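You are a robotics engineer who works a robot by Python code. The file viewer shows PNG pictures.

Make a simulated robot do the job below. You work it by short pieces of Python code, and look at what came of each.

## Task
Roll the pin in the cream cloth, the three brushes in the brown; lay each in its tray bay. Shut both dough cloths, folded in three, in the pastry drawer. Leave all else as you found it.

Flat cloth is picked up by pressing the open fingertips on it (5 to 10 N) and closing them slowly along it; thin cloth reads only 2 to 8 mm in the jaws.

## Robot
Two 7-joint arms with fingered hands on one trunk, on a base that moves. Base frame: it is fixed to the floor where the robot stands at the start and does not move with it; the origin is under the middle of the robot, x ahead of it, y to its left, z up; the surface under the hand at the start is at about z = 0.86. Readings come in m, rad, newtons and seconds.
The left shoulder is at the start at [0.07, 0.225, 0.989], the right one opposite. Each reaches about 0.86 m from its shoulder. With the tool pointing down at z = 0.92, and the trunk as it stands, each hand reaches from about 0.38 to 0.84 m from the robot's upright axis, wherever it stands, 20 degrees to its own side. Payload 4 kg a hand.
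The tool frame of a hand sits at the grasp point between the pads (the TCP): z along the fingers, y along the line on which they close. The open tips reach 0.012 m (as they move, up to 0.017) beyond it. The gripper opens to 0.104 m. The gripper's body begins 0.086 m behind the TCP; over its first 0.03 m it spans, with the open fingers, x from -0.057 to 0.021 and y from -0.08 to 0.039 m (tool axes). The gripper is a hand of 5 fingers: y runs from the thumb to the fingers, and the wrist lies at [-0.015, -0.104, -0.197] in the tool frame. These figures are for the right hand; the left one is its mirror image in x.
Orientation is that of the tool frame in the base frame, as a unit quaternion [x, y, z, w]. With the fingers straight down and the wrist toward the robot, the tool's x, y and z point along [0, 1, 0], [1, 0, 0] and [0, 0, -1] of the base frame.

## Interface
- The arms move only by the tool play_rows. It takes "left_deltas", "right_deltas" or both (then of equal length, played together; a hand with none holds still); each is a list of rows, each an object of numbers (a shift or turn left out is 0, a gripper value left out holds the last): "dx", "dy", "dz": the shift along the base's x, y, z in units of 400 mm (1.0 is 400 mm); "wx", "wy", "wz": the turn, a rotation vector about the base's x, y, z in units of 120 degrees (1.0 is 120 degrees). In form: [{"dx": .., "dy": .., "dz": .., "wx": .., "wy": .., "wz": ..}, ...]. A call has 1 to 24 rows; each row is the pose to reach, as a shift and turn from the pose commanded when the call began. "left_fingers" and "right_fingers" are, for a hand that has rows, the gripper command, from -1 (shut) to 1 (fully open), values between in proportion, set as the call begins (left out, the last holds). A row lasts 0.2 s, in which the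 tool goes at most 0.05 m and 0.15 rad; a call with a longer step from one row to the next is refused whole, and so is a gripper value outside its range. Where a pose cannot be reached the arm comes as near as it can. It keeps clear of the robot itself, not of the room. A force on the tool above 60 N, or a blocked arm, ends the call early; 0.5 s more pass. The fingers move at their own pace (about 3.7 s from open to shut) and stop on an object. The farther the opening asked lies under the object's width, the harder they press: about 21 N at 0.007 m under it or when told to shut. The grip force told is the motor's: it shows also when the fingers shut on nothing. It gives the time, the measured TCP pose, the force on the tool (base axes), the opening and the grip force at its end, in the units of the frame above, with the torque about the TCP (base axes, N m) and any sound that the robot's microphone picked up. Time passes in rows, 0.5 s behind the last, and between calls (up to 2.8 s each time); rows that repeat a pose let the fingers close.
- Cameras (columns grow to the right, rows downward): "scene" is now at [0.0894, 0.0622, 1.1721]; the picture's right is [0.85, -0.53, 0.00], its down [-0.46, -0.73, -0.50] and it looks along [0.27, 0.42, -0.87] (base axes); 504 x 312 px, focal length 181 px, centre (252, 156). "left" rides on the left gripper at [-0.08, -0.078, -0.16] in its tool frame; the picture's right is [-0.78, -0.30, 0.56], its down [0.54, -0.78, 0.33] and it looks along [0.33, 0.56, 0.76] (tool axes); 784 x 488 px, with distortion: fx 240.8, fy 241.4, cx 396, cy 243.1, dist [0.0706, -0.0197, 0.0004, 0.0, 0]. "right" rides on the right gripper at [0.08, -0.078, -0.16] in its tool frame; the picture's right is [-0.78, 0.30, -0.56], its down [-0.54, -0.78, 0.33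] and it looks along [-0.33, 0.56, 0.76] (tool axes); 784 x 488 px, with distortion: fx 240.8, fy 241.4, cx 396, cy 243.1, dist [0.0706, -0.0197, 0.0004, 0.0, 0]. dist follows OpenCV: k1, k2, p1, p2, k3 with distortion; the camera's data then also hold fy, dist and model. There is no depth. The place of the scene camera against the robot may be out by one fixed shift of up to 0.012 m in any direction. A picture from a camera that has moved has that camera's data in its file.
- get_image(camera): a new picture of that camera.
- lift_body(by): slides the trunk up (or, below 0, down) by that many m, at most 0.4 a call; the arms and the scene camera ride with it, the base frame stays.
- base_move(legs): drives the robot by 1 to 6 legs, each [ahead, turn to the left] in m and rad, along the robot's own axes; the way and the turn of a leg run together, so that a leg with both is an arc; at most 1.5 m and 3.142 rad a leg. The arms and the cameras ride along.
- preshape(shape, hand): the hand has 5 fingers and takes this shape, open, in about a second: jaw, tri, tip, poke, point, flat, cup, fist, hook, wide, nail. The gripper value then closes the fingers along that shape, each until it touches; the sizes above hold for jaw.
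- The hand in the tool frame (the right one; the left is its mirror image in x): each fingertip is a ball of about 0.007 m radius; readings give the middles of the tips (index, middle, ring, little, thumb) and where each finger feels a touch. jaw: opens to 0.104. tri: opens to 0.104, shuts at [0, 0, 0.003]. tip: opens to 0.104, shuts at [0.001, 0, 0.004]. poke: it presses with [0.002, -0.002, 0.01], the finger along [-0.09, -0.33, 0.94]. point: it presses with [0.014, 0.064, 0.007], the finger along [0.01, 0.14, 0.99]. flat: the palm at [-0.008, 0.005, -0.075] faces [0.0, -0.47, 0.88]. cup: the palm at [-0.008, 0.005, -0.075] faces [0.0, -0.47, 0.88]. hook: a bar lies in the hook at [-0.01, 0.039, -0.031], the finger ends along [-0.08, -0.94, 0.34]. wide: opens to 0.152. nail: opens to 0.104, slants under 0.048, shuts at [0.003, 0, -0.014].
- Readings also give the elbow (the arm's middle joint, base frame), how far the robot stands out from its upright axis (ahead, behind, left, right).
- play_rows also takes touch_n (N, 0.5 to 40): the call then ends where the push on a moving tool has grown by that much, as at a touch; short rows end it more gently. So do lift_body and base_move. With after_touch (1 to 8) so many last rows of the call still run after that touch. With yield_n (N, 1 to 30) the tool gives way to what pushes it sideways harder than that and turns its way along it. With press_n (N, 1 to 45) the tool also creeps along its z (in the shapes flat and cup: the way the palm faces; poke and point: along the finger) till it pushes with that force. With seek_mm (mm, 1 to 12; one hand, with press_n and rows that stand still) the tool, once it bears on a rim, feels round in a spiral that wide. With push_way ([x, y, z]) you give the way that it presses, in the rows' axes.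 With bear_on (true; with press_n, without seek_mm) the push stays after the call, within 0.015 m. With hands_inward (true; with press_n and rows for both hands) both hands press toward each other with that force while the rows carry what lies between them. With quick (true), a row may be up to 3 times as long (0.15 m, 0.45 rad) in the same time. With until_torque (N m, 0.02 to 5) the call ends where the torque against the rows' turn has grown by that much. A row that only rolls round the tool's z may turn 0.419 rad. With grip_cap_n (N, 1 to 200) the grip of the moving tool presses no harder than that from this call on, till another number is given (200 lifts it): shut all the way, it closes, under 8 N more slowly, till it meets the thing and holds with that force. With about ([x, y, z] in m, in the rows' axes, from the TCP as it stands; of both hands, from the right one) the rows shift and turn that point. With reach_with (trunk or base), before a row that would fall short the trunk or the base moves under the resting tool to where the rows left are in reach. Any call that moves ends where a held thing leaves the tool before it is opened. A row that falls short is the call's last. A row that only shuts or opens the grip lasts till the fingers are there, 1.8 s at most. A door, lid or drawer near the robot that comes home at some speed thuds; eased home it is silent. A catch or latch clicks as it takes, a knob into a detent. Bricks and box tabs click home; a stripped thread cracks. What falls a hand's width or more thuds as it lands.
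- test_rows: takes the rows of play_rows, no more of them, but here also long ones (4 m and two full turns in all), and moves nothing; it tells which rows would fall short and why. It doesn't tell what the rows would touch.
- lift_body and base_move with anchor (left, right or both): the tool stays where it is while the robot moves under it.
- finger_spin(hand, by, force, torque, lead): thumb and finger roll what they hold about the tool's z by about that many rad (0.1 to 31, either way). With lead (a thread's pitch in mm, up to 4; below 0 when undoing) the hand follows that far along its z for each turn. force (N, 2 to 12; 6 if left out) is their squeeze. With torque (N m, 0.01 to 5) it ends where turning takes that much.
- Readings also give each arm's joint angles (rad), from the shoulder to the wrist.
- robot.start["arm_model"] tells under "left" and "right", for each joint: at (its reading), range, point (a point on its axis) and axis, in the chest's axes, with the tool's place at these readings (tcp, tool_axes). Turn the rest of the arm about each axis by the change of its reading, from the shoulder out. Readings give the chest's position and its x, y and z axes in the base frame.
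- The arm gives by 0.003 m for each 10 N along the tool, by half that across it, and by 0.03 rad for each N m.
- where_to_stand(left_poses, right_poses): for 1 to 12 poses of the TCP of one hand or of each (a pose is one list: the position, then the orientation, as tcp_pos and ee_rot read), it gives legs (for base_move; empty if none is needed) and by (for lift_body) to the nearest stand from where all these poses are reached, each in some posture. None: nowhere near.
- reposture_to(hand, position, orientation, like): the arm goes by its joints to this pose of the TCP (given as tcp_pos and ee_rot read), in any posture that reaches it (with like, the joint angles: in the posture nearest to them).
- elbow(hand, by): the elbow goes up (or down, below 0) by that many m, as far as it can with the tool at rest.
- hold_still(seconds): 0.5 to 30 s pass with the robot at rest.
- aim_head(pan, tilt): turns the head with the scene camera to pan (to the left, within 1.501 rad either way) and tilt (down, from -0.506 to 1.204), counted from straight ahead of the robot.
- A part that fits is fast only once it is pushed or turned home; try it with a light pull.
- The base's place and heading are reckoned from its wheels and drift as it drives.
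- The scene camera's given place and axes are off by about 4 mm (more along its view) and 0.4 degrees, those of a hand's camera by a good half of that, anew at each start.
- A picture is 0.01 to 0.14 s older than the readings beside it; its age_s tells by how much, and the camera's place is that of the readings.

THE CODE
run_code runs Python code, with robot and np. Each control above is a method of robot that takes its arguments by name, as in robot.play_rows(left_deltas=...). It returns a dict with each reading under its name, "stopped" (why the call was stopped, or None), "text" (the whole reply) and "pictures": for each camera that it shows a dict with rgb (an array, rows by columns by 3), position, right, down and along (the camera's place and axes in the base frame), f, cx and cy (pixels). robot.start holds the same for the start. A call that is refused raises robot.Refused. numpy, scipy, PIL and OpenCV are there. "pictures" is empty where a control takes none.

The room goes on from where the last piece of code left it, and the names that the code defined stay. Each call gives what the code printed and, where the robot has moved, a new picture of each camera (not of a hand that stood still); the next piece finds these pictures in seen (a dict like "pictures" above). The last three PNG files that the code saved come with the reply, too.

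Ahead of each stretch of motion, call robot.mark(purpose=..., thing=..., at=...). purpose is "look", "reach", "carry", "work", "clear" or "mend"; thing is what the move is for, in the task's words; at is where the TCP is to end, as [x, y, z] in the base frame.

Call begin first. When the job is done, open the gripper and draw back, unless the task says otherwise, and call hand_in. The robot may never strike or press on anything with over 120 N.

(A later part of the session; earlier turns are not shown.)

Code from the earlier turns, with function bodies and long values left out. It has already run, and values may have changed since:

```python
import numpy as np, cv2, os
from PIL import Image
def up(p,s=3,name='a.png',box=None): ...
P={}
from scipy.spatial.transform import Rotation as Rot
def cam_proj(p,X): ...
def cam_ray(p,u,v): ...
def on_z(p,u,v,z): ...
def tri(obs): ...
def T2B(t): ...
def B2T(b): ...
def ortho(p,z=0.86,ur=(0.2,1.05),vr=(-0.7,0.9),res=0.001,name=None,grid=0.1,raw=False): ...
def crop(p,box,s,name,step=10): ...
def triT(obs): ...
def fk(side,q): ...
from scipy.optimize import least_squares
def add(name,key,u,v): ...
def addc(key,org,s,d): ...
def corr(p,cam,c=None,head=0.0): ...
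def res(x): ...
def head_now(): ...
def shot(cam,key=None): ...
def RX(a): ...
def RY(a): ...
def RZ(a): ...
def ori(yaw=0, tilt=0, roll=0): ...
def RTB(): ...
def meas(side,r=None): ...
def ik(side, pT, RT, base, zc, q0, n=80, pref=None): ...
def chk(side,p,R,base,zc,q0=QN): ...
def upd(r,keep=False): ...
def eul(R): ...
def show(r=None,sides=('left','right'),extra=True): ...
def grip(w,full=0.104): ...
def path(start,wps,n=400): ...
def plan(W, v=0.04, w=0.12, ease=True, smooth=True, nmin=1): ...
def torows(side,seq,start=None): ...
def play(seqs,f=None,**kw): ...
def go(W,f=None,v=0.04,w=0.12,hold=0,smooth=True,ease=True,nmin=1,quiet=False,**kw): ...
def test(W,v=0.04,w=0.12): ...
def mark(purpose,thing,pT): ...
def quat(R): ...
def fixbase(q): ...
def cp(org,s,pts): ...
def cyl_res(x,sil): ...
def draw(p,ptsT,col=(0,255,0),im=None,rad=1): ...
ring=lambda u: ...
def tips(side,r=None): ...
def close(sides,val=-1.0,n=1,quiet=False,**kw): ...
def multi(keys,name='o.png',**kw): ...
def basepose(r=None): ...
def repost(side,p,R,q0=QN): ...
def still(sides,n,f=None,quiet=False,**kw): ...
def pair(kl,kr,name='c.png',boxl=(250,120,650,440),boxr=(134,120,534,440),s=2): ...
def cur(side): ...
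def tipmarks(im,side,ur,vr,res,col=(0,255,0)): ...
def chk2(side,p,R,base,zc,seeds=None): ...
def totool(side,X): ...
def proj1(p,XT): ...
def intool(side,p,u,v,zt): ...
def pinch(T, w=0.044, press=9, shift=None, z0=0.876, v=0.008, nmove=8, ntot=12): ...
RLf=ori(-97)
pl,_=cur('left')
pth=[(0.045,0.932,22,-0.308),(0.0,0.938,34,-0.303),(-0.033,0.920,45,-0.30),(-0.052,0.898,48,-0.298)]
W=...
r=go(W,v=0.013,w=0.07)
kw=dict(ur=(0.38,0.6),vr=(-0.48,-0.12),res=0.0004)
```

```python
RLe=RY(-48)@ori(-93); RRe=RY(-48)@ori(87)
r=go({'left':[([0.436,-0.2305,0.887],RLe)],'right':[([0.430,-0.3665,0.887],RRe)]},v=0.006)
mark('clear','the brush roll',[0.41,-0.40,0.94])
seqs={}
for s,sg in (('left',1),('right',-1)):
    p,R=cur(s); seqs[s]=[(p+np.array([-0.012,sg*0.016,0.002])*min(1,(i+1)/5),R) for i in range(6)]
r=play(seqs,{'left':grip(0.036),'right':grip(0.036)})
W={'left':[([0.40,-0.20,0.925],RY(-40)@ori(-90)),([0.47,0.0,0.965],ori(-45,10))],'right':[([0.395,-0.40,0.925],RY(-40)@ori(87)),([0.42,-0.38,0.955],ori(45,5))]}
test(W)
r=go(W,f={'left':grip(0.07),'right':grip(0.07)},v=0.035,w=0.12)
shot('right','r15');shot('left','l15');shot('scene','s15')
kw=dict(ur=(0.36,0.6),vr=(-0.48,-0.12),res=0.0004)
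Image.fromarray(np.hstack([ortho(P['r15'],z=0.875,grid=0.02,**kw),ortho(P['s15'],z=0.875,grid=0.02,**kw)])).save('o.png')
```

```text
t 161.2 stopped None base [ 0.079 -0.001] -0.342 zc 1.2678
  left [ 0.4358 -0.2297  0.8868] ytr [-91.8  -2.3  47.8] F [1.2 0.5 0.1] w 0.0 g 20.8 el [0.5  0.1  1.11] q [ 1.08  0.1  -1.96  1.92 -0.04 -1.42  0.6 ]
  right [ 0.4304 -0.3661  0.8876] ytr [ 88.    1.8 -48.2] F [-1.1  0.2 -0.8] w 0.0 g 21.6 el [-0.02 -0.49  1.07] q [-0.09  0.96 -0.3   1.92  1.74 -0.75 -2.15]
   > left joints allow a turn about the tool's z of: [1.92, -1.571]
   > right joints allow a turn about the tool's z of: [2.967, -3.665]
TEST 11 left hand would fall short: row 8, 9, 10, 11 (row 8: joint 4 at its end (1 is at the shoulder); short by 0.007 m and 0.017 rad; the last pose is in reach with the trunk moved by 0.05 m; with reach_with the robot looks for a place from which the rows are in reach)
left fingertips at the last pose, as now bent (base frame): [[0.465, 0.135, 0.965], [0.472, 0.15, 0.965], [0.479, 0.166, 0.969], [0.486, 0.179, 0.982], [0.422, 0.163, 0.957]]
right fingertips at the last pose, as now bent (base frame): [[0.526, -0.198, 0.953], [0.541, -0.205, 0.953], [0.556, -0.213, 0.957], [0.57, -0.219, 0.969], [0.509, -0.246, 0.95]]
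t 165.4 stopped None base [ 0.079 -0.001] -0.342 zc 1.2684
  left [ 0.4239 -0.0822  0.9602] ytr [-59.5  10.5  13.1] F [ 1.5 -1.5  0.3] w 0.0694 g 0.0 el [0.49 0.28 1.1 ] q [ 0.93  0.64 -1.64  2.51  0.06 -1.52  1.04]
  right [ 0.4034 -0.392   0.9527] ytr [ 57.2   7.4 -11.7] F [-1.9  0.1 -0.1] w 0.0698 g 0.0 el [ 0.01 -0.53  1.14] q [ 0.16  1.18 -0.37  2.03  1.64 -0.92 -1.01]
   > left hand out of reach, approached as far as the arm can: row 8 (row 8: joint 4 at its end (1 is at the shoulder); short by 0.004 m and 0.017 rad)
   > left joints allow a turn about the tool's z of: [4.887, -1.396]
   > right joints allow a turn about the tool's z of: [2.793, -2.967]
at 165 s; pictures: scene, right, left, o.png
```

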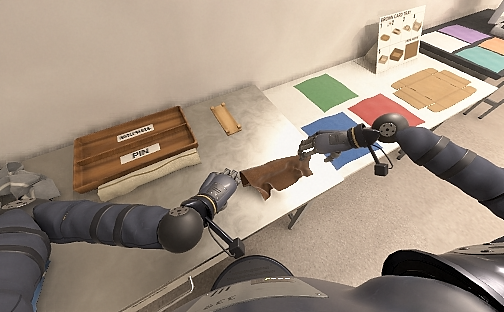

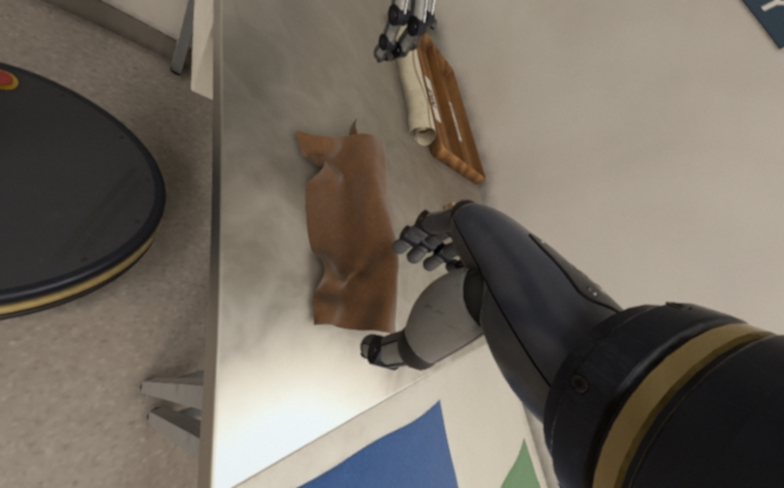

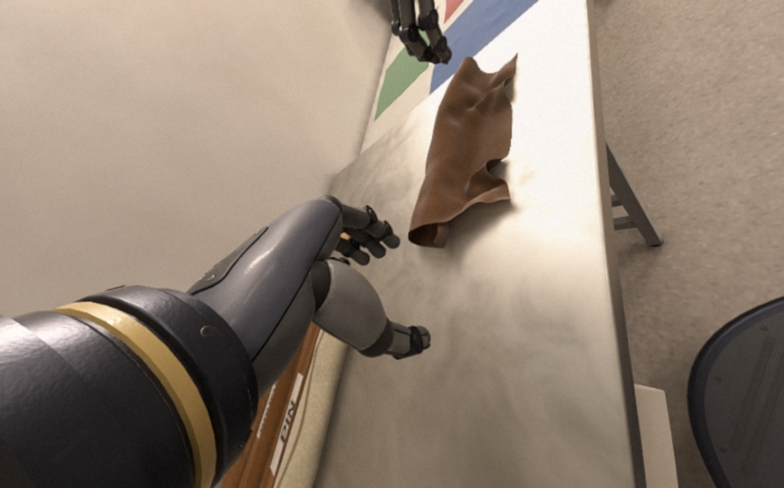

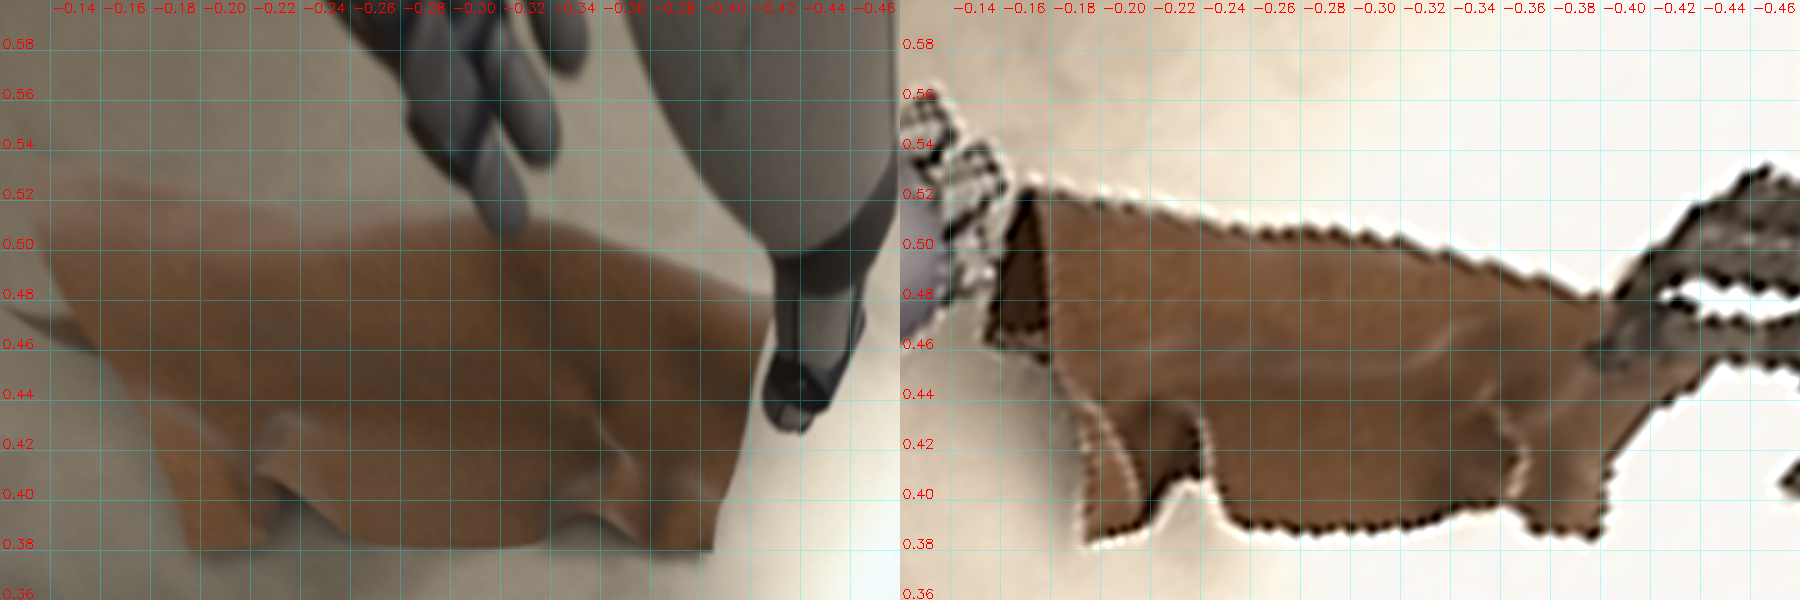

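```python
Rbr=ori(-7); Rpr=ori(0,24)
mark('reach','the brush roll and the pin roll',[0.476,-0.287,0.915])
W={'left':[([0.52,-0.04,0.955],ori(-45,15)),([0.655,0.12,0.94],Rpr)],'right':[([0.44,-0.34,0.945],ori(25)),([0.476,-0.287,0.915],Rbr)]}
test(W)
r=go(W,f={'left':grip(0.068),'right':grip(0.066)},v=0.035,w=0.12)
shot('right','r15');shot('left','l15');shot('scene','s15')
kw=dict(ur=(0.36,0.6),vr=(-0.48,-0.12),res=0.0004)
a=tipmarks(ortho(P['r15'],z=0.875,grid=0.02,**kw),'right',**kw)
Image.fromarray(a).save('o.png')
kw=dict(ur=(0.58,0.78),vr=(-0.1,0.36),res=0.0004)
Image.fromarray(np.vstack([ortho(P['l15'],z=0.884,grid=0.02,**kw),ortho(P['s9'],z=0.884,grid=0.02,**kw)])).save('o2.png')
```

```text
TEST 13 every row is in reach
left fingertips at the last pose, as now bent (base frame): [[0.621, 0.333, 0.954], [0.615, 0.349, 0.954], [0.609, 0.365, 0.957], [0.598, 0.376, 0.968], [0.545, 0.314, 0.92]]
right fingertips at the last pose, as now bent (base frame): [[0.584, -0.103, 0.911], [0.587, -0.12, 0.911], [0.591, -0.136, 0.915], [0.596, -0.151, 0.928], [0.502, -0.127, 0.912]]
t 169.1 stopped None base [ 0.079 -0.001] -0.342 zc 1.2682
  left [0.6551 0.1204 0.9401] ytr [ 0.  24.1 -0.1] F [ 2.1 -1.3 -1.1] w 0.0675 g 0.0 el [0.42 0.43 1.16] q [ 0.77  1.16 -1.38  2.21 -0.12 -1.34  1.73]
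  right [ 0.4764 -0.2875  0.9157] ytr [-6.7  0.3  0.4] F [-0.  -0.9  1.7] w 0.0663 g 0.0 el [ 0.12 -0.44  1.01] q [ 0.35  0.6  -0.66  2.14  0.35 -1.43  0.64]
   > left joints allow a turn about the tool's z of: [1.047, -1.396]
   > right joints allow a turn about the tool's z of: [1.222, -4.014]
at 169 s; pictures: scene, right, left, o.png, o2.png
```

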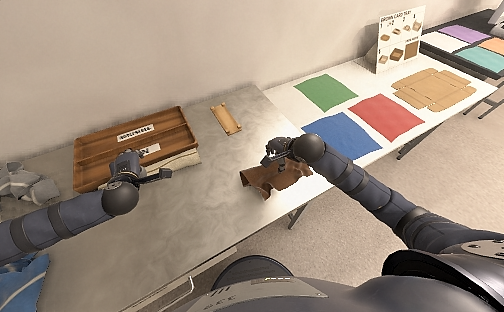

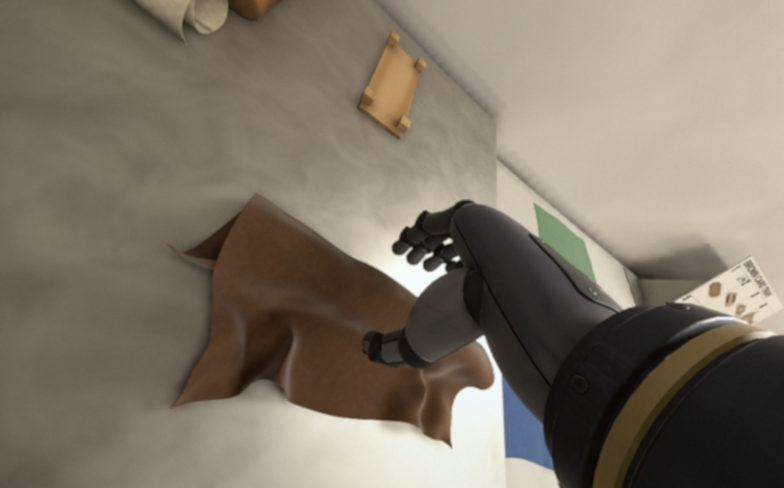

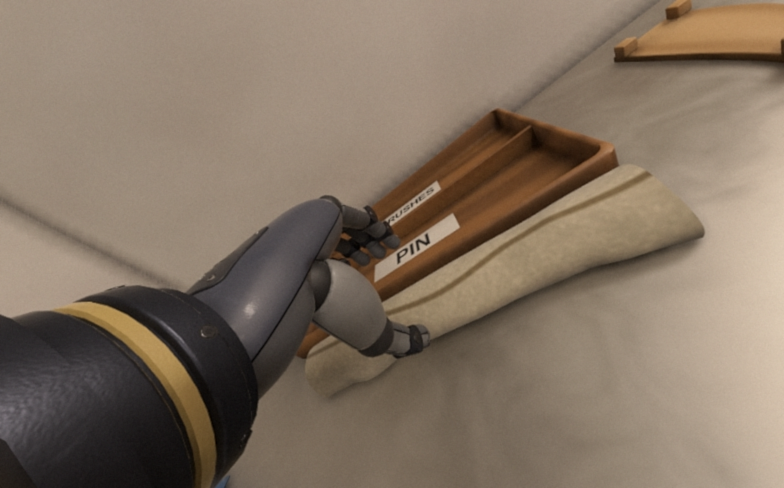

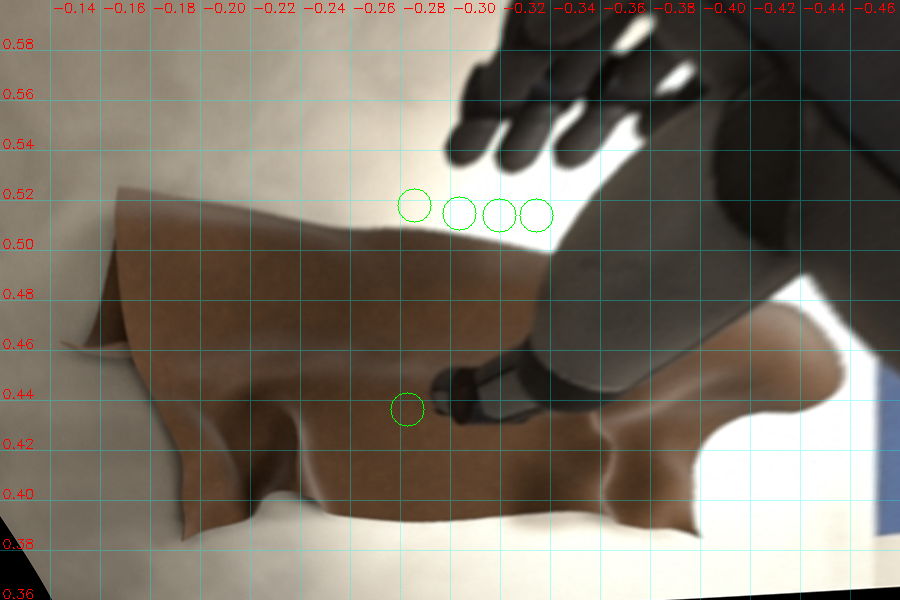

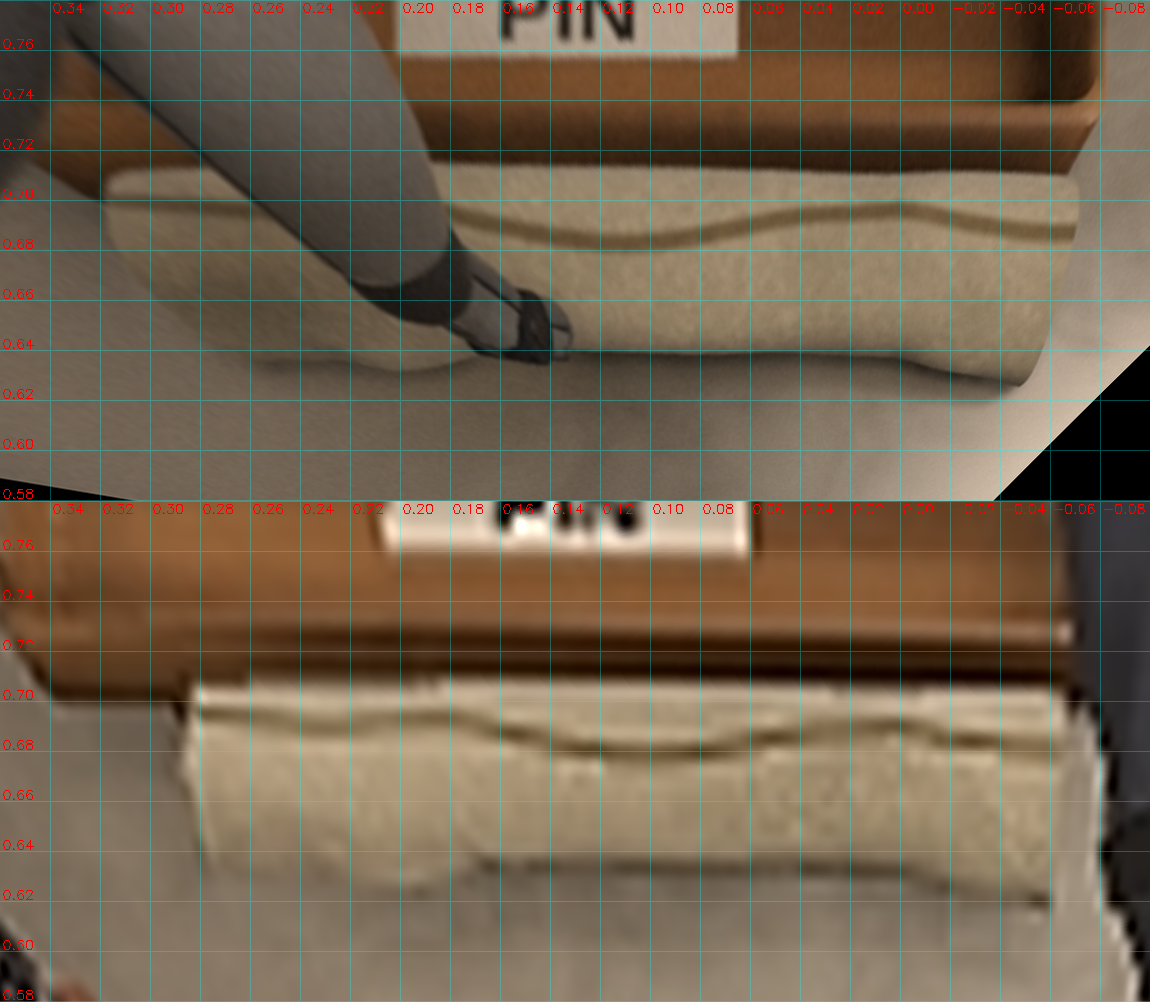

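```python
W={'left':[([0.668,0.115,0.908],Rpr),([0.676,0.115,0.887],Rpr)],'right':[([0.4775,-0.287,0.893],Rbr),([0.4775,-0.287,0.8745],Rbr)]}
r=go(W,f={'left':grip(0.062),'right':grip(0.066)},v=0.008)
r=close(('left',))
r=close(('right',),grip_cap_n=14)
print(tips('left'),tips('right'))
shot('right','r16');shot('left','l16')
pair('l16','r16',boxl=(280,110,720,440),boxr=(130,150,570,480),s=1.8)
```

```text
t 171.4 stopped None base [ 0.079 -0.001] -0.342 zc 1.2683
  left [0.6752 0.115  0.8886] ytr [-0.1 24.2 -0.1] F [ 0.1 -1.5  1.3] w 0.0616 g 0.1 el [0.43 0.41 1.14] q [ 0.71  1.07 -1.39  2.03 -0.21 -1.25  1.78]
  right [ 0.4773 -0.2871  0.8743] ytr [-7.  -0.2 -0.3] F [ 0.7 -0.1  1.6] w 0.0663 g 0.2 el [ 0.1  -0.43  1.  ] q [ 0.3   0.58 -0.7   2.06  0.28 -1.33  0.64]
   > left_touch: [[-0.0097, 0.041, 0.0118], -, -, -, -]
   > left joints allow a turn about the tool's z of: [1.396, -1.571]
   > right joints allow a turn about the tool's z of: [1.396, -3.84]
t 173.3 stopped None base [ 0.079 -0.001] -0.342 zc 1.2682
  left [0.6762 0.1148 0.8895] ytr [ 0.1 24.3  0.1] F [ 2.3 -2.4  3.3] w 0.0398 g 21.3 el [0.43 0.41 1.14] q [ 0.71  1.06 -1.39  2.03 -0.2  -1.25  1.78]
   > left_mean force: [2.64, -1.22, 2.38]
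   > left_touch: [[-0.0054, 0.0242, 0.0048], [0.0115, 0.0242, 0.0059], -, -, -]
   > right_mean force: [0.7, 0.08, 1.65]
   > left joints allow a turn about the tool's z of: [1.396, -1.571]
t 176.5 stopped None base [ 0.079 -0.001] -0.342 zc 1.2683
  right [ 0.4774 -0.2872  0.8763] ytr [-7.   0.1 -0.3] F [1.6 0.1 5.4] w 0.0137 g 14.1 el [ 0.1  -0.43  1.  ] q [ 0.3   0.58 -0.7   2.06  0.27 -1.33  0.64]
   > left_mean force: [2.31, -1.85, 5.63]
   > left_touch: [[-0.0064, 0.0236, 0.0062], [0.0116, 0.0233, 0.006], -, -, -]
   > right_mean force: [0.78, 0.18, 2.22]
   > right_touch: [[0.0072, 0.0038, 0.0058], [-0.0101, 0.0016, 0.0046], -, -, [0.0013, -0.0257, 0.0036]]
   > right joints allow a turn about the tool's z of: [1.396, -3.84]
[[0.704  0.1087 0.9008]
 [0.7049 0.1259 0.8984]
 [0.7009 0.1429 0.9021]
 [0.7082 0.1562 0.9193]
 [0.6562 0.1136 0.8801]] [[ 0.4885 -0.2821  0.8715]
 [ 0.4842 -0.2994  0.872 ]
 [ 0.4808 -0.3156  0.8757]
 [ 0.4751 -0.3301  0.8888]
 [ 0.4446 -0.2808  0.8732]]
at 177 s; pictures: scene, right, left, c.png
```

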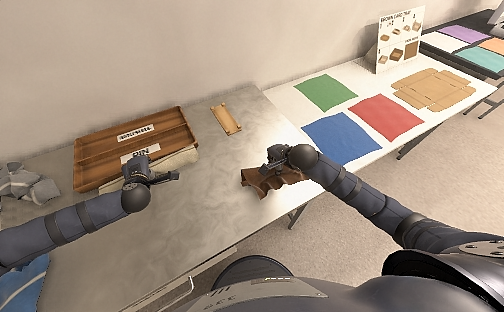

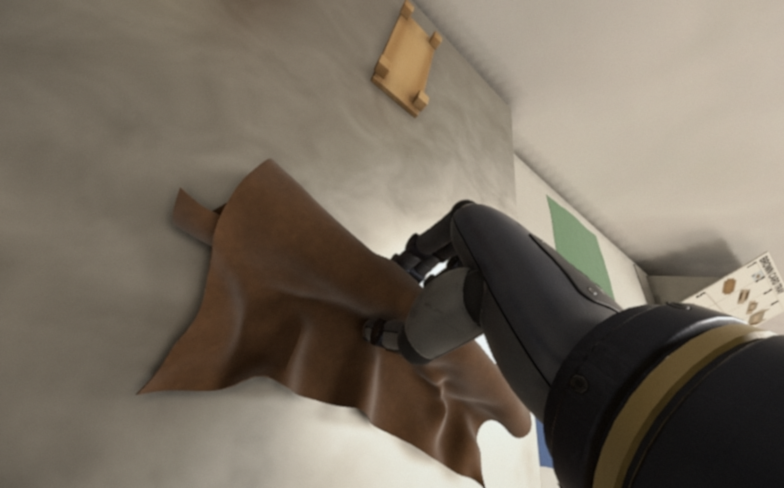

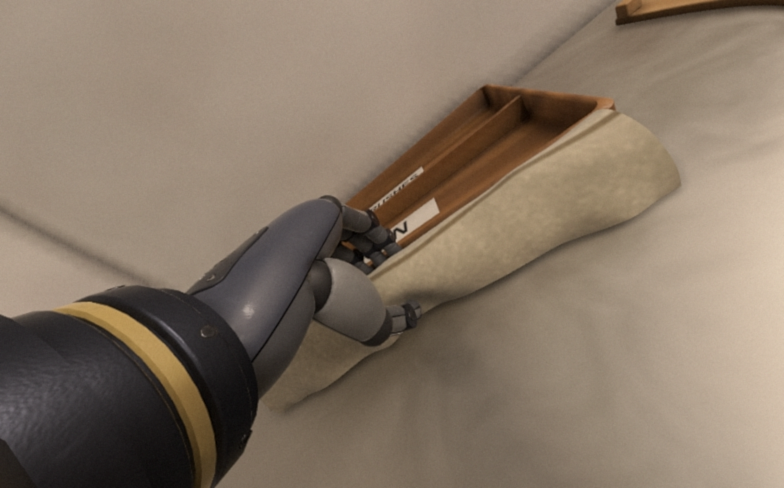

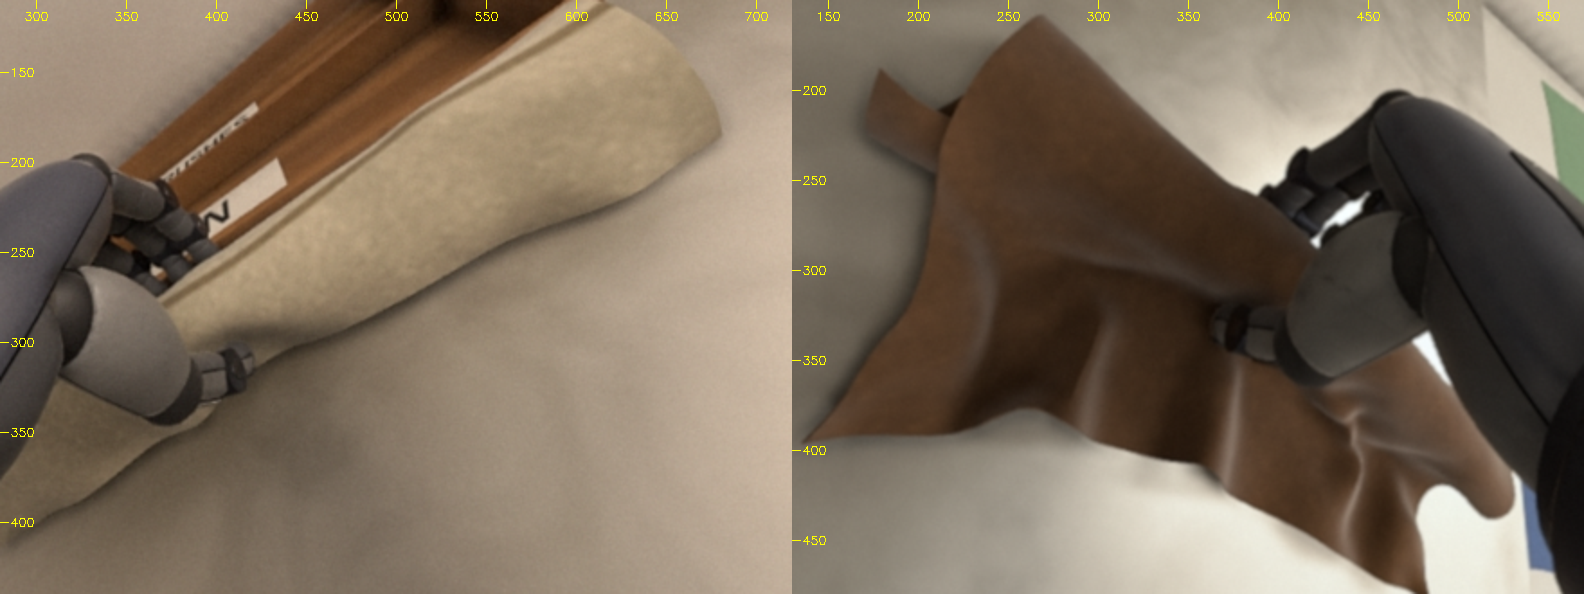

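```python
mark('carry','the two rolls to the tray',[0.48,-0.287,0.95])
pl,_=cur('left'); pr,_=cur('right')
W={'left':[([0.672,0.115,0.94],Rpr)],'right':[([0.4775,-0.287,0.945],Rbr)]}
r=go(W,v=0.01)
print(tips('left'),tips('right'))
shot('right','r16');shot('left','l16');shot('scene','s16')
pair('l16','r16',boxl=(280,110,720,440),boxr=(130,150,570,480),s=1.8)
crop(P['s16'],(210,110,350,230),8,'c2.png');
```

```text
t 178.9 stopped stopped in row 8 (left hand): the held thing left the tool; the commanded pose is now the measured one base [ 0.079 -0.001] -0.342 zc 1.2685
  left [0.6728 0.1156 0.936 ] ytr [-0.2 23.9  0.1] F [ 1.4 -0.4 -2.6] w 0.0164 g 0.0 el [0.43 0.42 1.16] q [ 0.79  1.13 -1.37  2.15 -0.09 -1.3   1.7 ]
  right [ 0.4773 -0.2868  0.943 ] ytr [-7.  -0.5  0.3] F [-1.  -0.7 -0.9] w 0.0027 g 14.1 el [ 0.13 -0.44  1.02] q [ 0.41  0.59 -0.65  2.18  0.4  -1.53  0.65]
   > right_touch: [[0.0126, 0.0014, 0.0051], [-0.0118, 0.0008, 0.0051], [-0.0275, -0.0003, 0.0022], -, [0.0004, -0.0278, 0.0034]]
   > left joints allow a turn about the tool's z of: [1.047, -1.047]
   > right joints allow a turn about the tool's z of: [0.698, -4.014]
   > stopped in row 8 (left hand): the held thing left the tool; the commanded pose is now the measured one
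[[0.6936 0.1097 0.9408]
 [0.6836 0.1269 0.9368]
 [0.6908 0.143  0.9431]
 [0.7025 0.1578 0.9615]
 [0.6631 0.1158 0.9293]] [[ 0.4847 -0.2758  0.938 ]
 [ 0.4819 -0.3001  0.9373]
 [ 0.4798 -0.3151  0.9418]
 [ 0.473  -0.3301  0.9553]
 [ 0.4439 -0.2815  0.939 ]]
at 179 s; pictures: scene, right, left, c.png, c2.png
```

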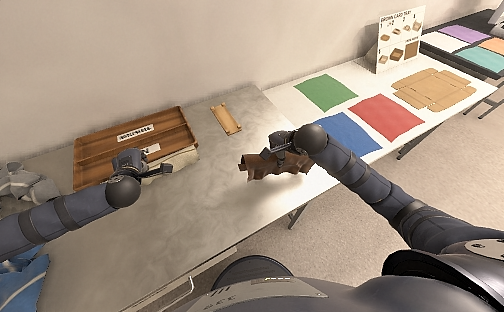

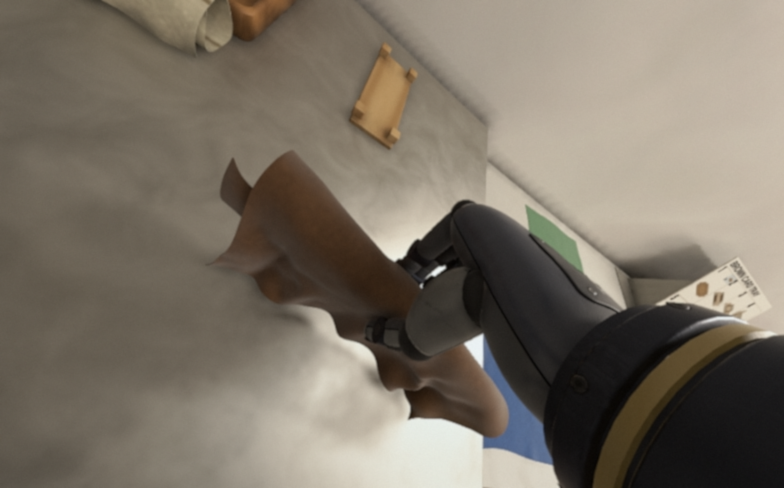

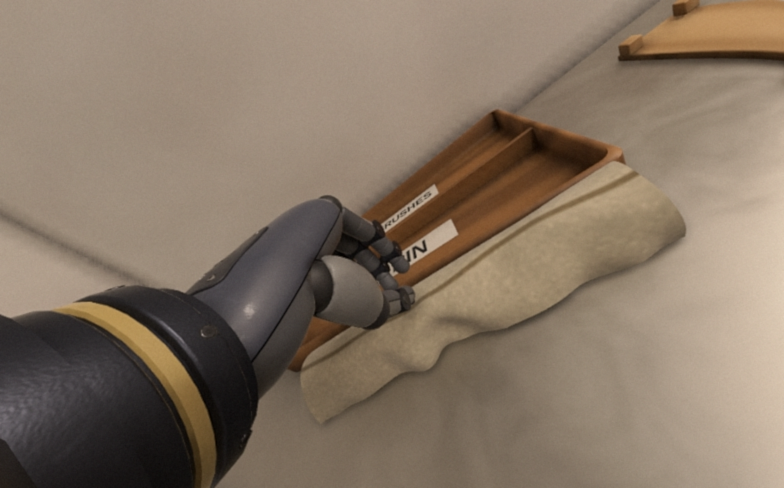

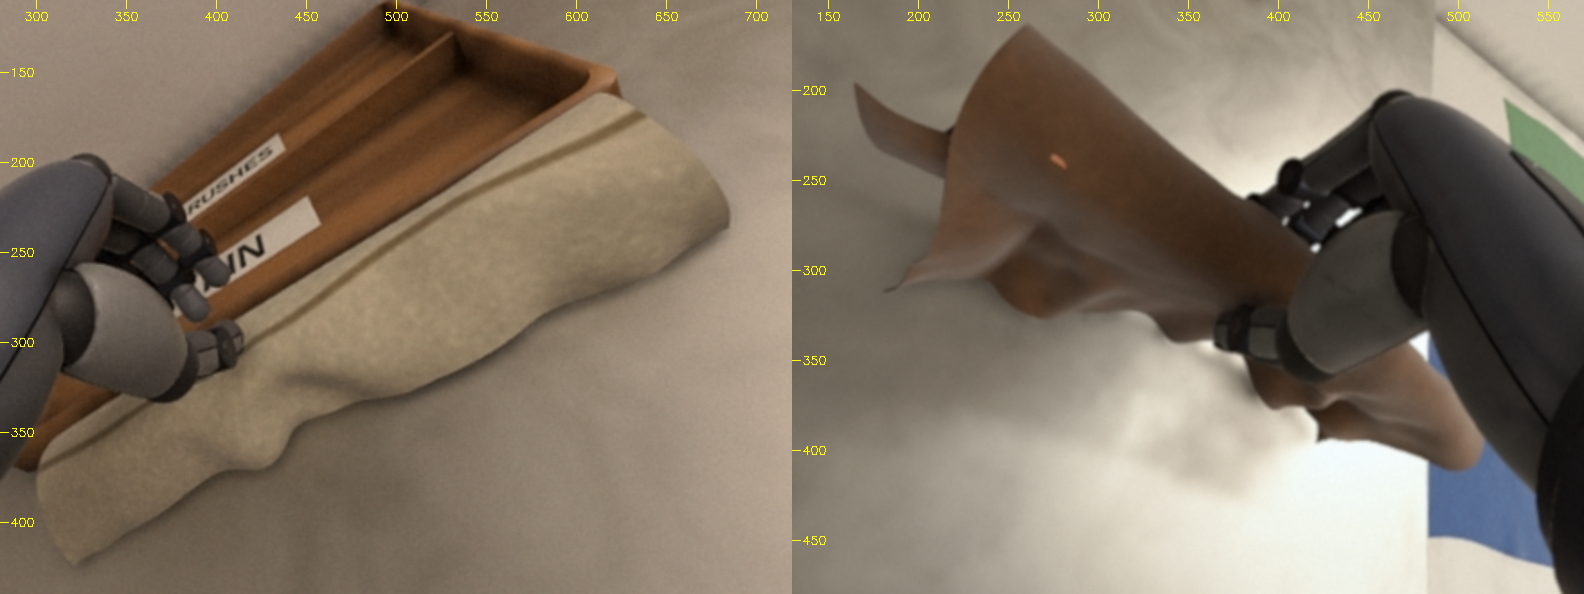

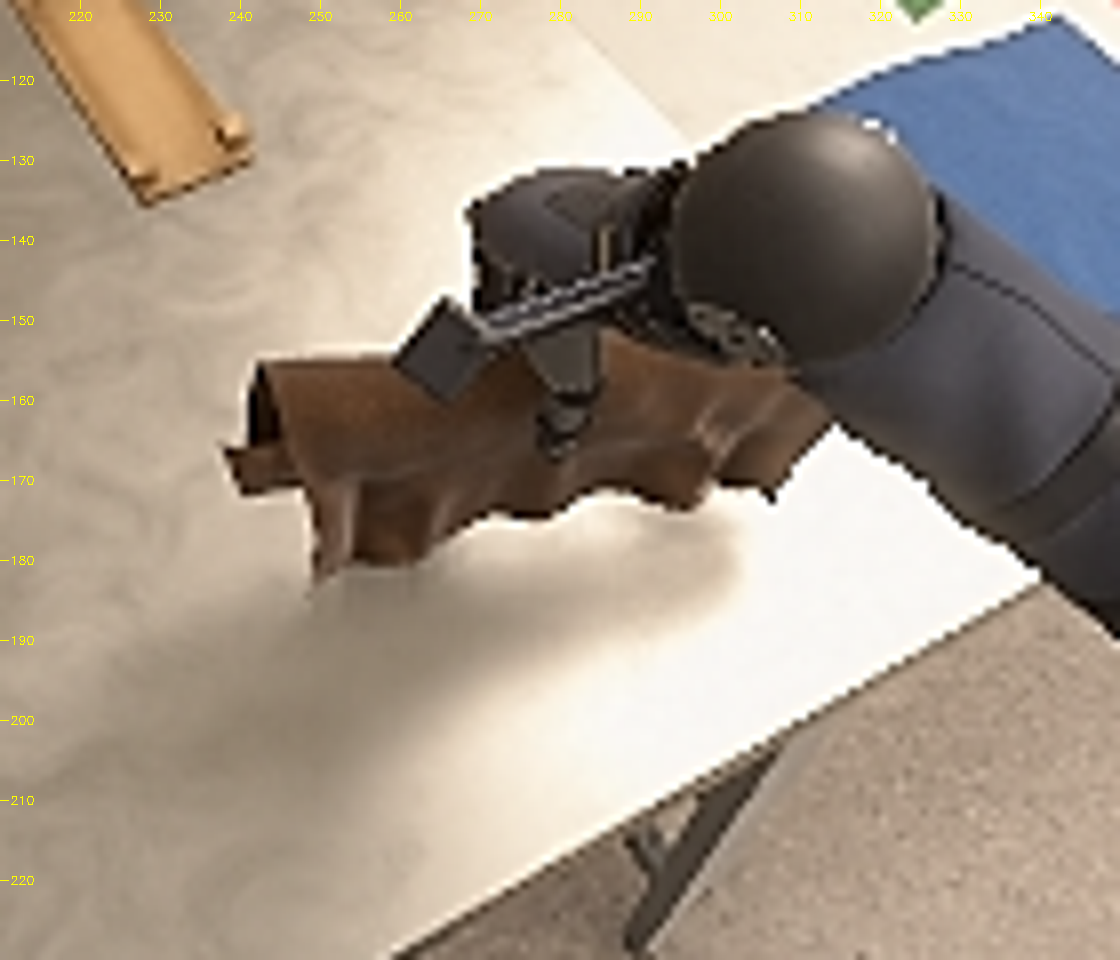

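```python
kw=dict(ur=(0.36,0.6),vr=(-0.48,-0.12),res=0.0004)
Image.fromarray(np.hstack([tipmarks(ortho(P['r16'],z=0.942,grid=0.02,**kw),'right',**kw),ortho(P['s16'],z=0.942,grid=0.02,**kw)])).save('o.png')
kw=dict(ur=(0.58,0.78),vr=(-0.1,0.36),res=0.0004)
Image.fromarray(np.vstack([ortho(P['l16'],z=0.884,grid=0.02,**kw),ortho(P['r16'],z=0.884,grid=0.02,**kw)])).save('o2.png')
crop(P['r16'],(110,0,310,100),7,'c1.png',20)
print(triT([(P['r16'],205,264),(P['s16'],249,183)]),triT([(P['r16'],233,156),(P['s16'],237.7,165.5)]),triT([(P['r16'],291,149),(P['s16'],242.5,155.3)]),triT([(P['r16'],409,418),(P['s16'],306.7,173)]))
```

```text
(array([ 0.4558, -0.1685,  0.909 ]), array([5.7, 1.1])) (array([ 0.505 , -0.1569,  0.9607]), array([5.1, 0.9])) (array([ 0.5149, -0.1817,  0.984 ]), array([0.3, 0.1])) (array([ 0.3985, -0.3772,  0.8738]), array([5.4, 1.4]))
at 179 s; pictures: o.png, o2.png, c1.png
```

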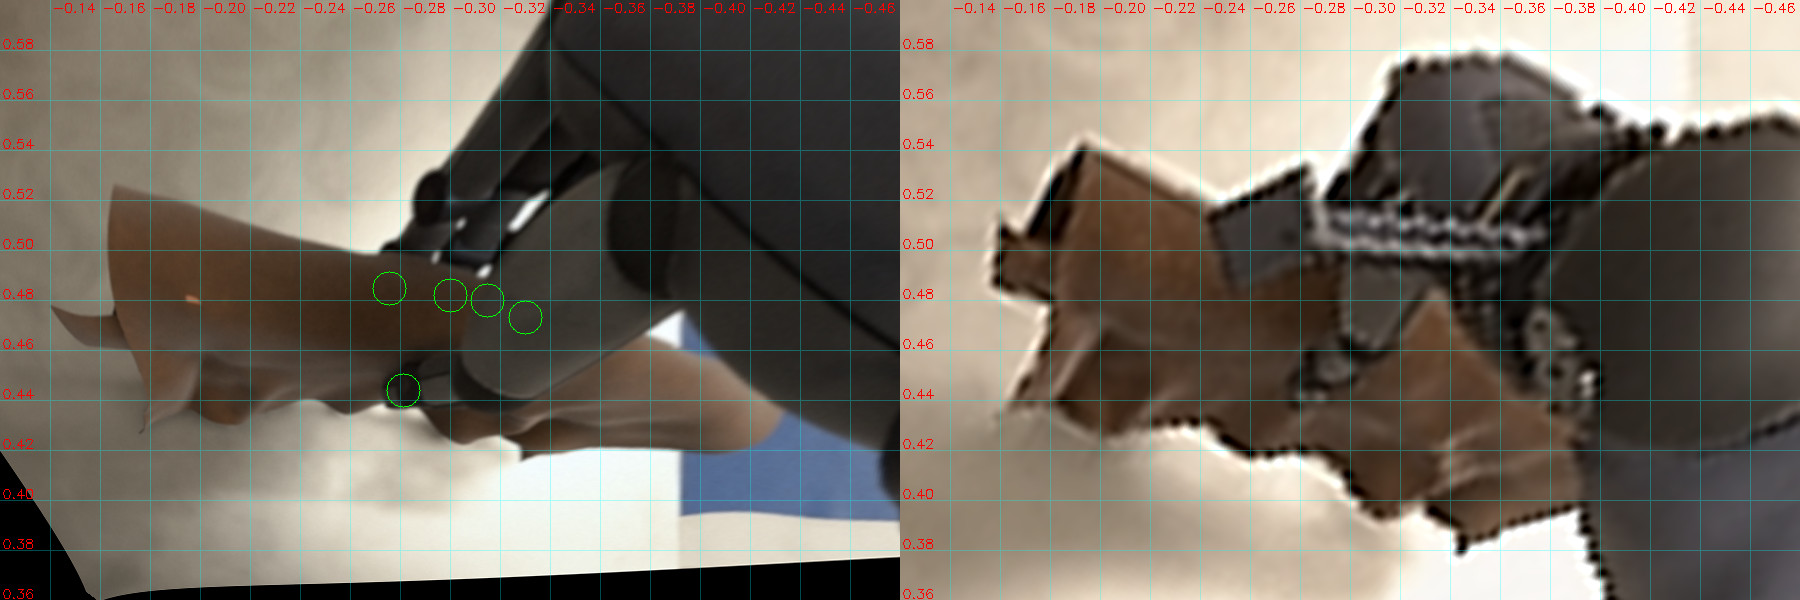

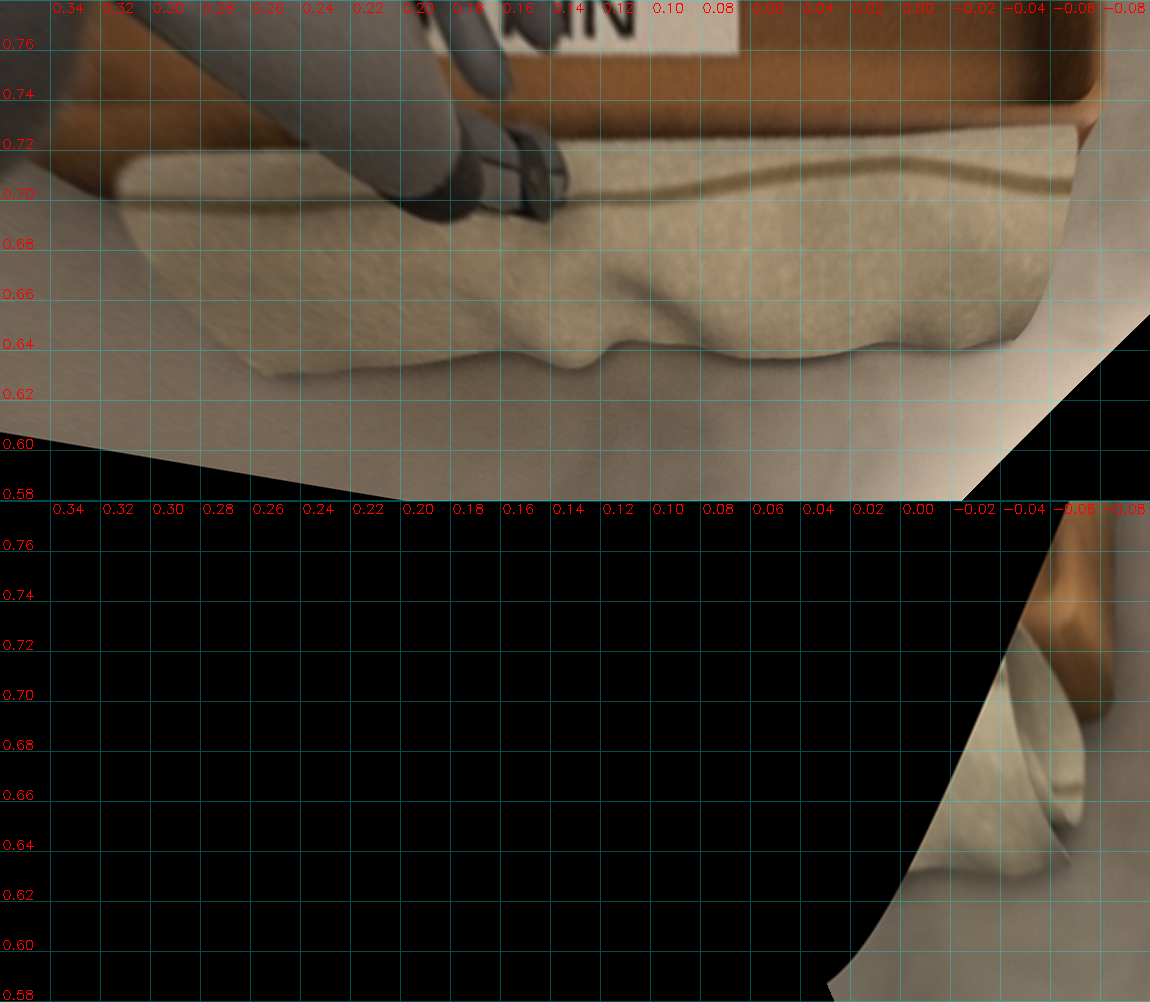

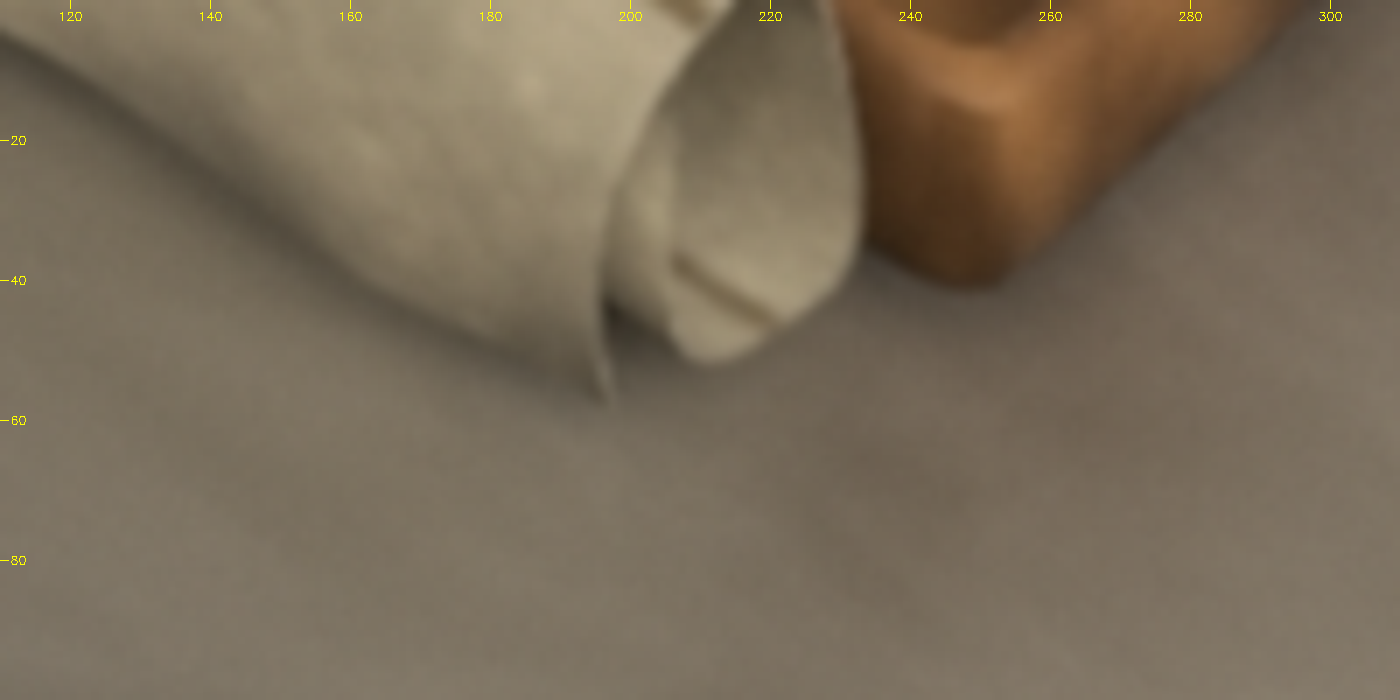

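```python
pr,Rr=meas('right'); pc=P['r16']
A=intool('right',pc,270,158,-0.004); Bp=intool('right',pc,527,420,-0.002); print(A,Bp)
def f_(x):
    Rm=Rot.from_rotvec(x[:3]).as_matrix(); c=np.array([0,-0.012,0.004]); o=[]
    for X,uv in ((A,(291,149)),(Bp,(506,420))):
        o+=list(proj1(pc,pr+Rr@(Rm@(X-c)+c))-uv)
    return o+[x[0]*20]
so=least_squares(f_,np.zeros(3)); print(np.degrees(so.x),so.fun)
crop(P['r16'],(180,120,540,460),4,'c1.png',20);
```

```text
[ 0.1233  0.0379 -0.004 ] [-0.1634 -0.0388 -0.002 ]
[7.1581 8.5086 2.5056] [-5.8087 -3.1811 -1.5913  4.2819  2.4986]
at 179 s; pictures: c1.png
```

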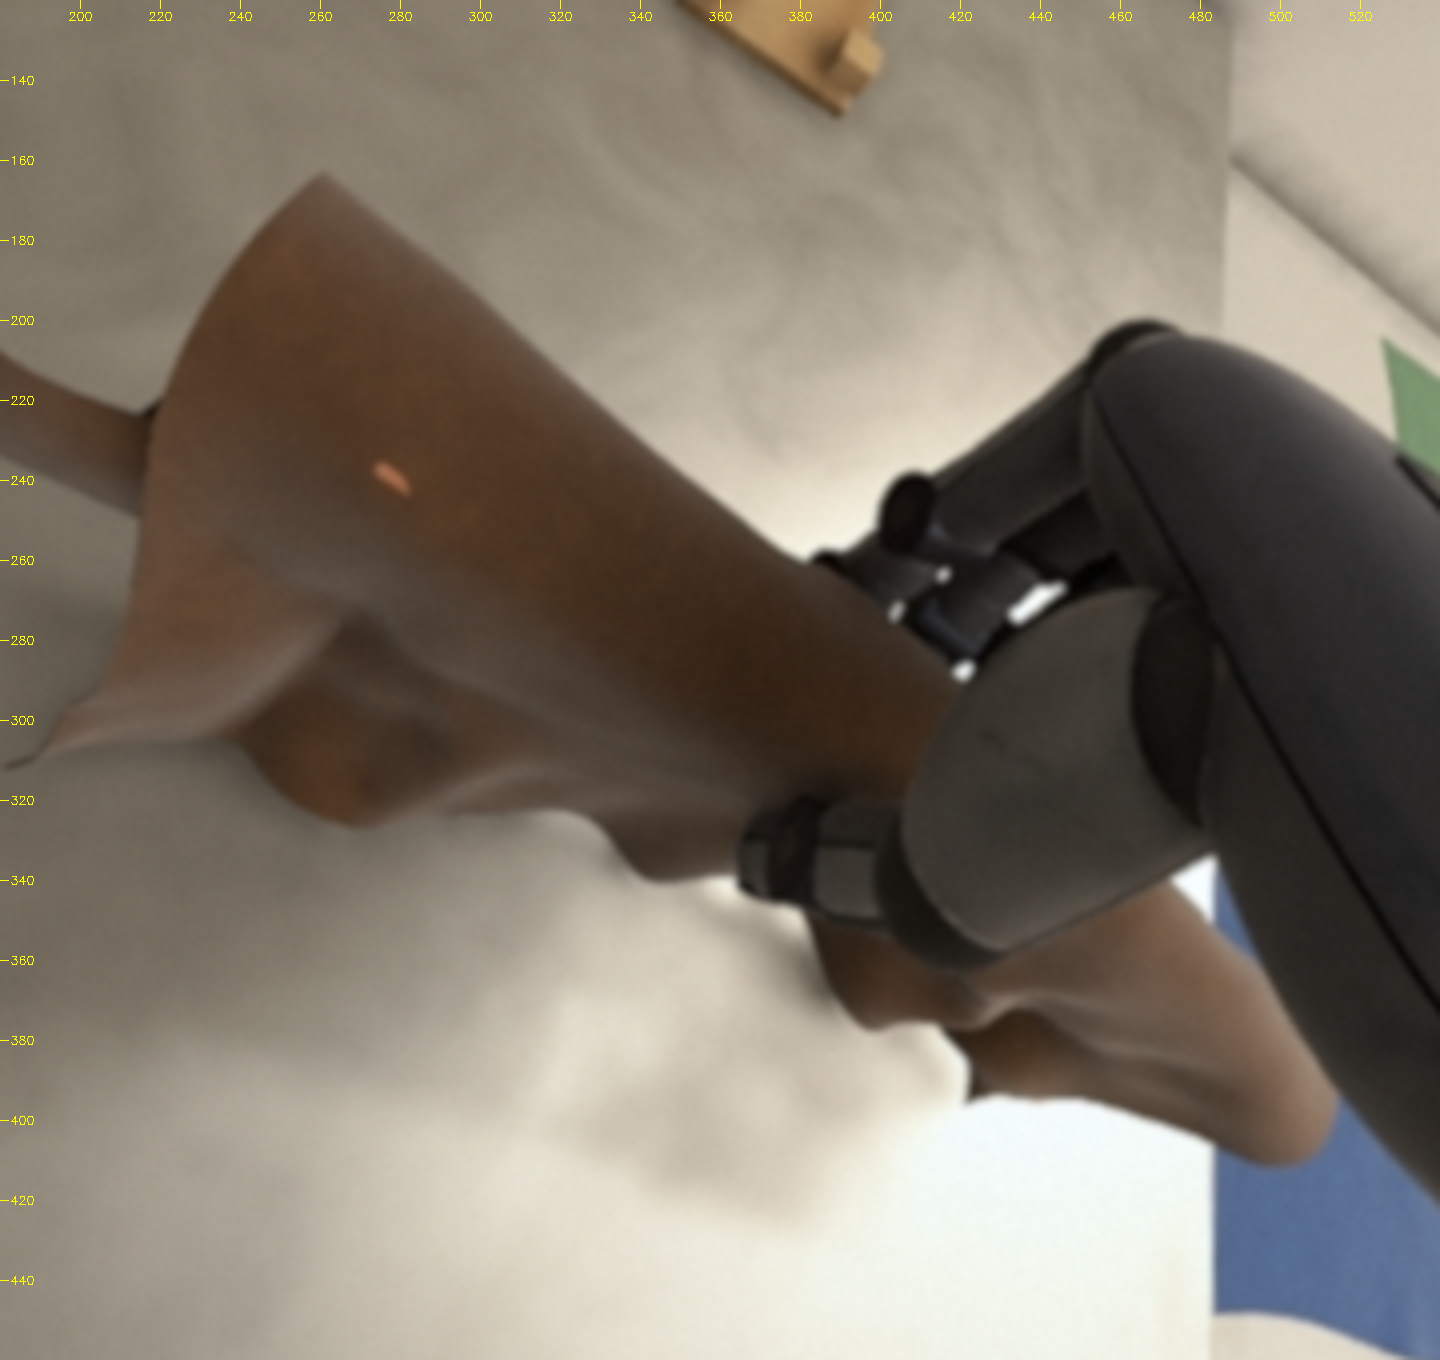

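```python
rr=robot.get_image(camera='right'); print(rr['text'])
shot('right','r17');shot('scene','s17');shot('left','l17')
crop(P['r17'],(180,120,540,460),4,'c1.png',20)
crop(P['s17'],(210,110,350,230),8,'c2.png');
```

```text
taken
at 183 s; pictures: c1.png, c2.png
```

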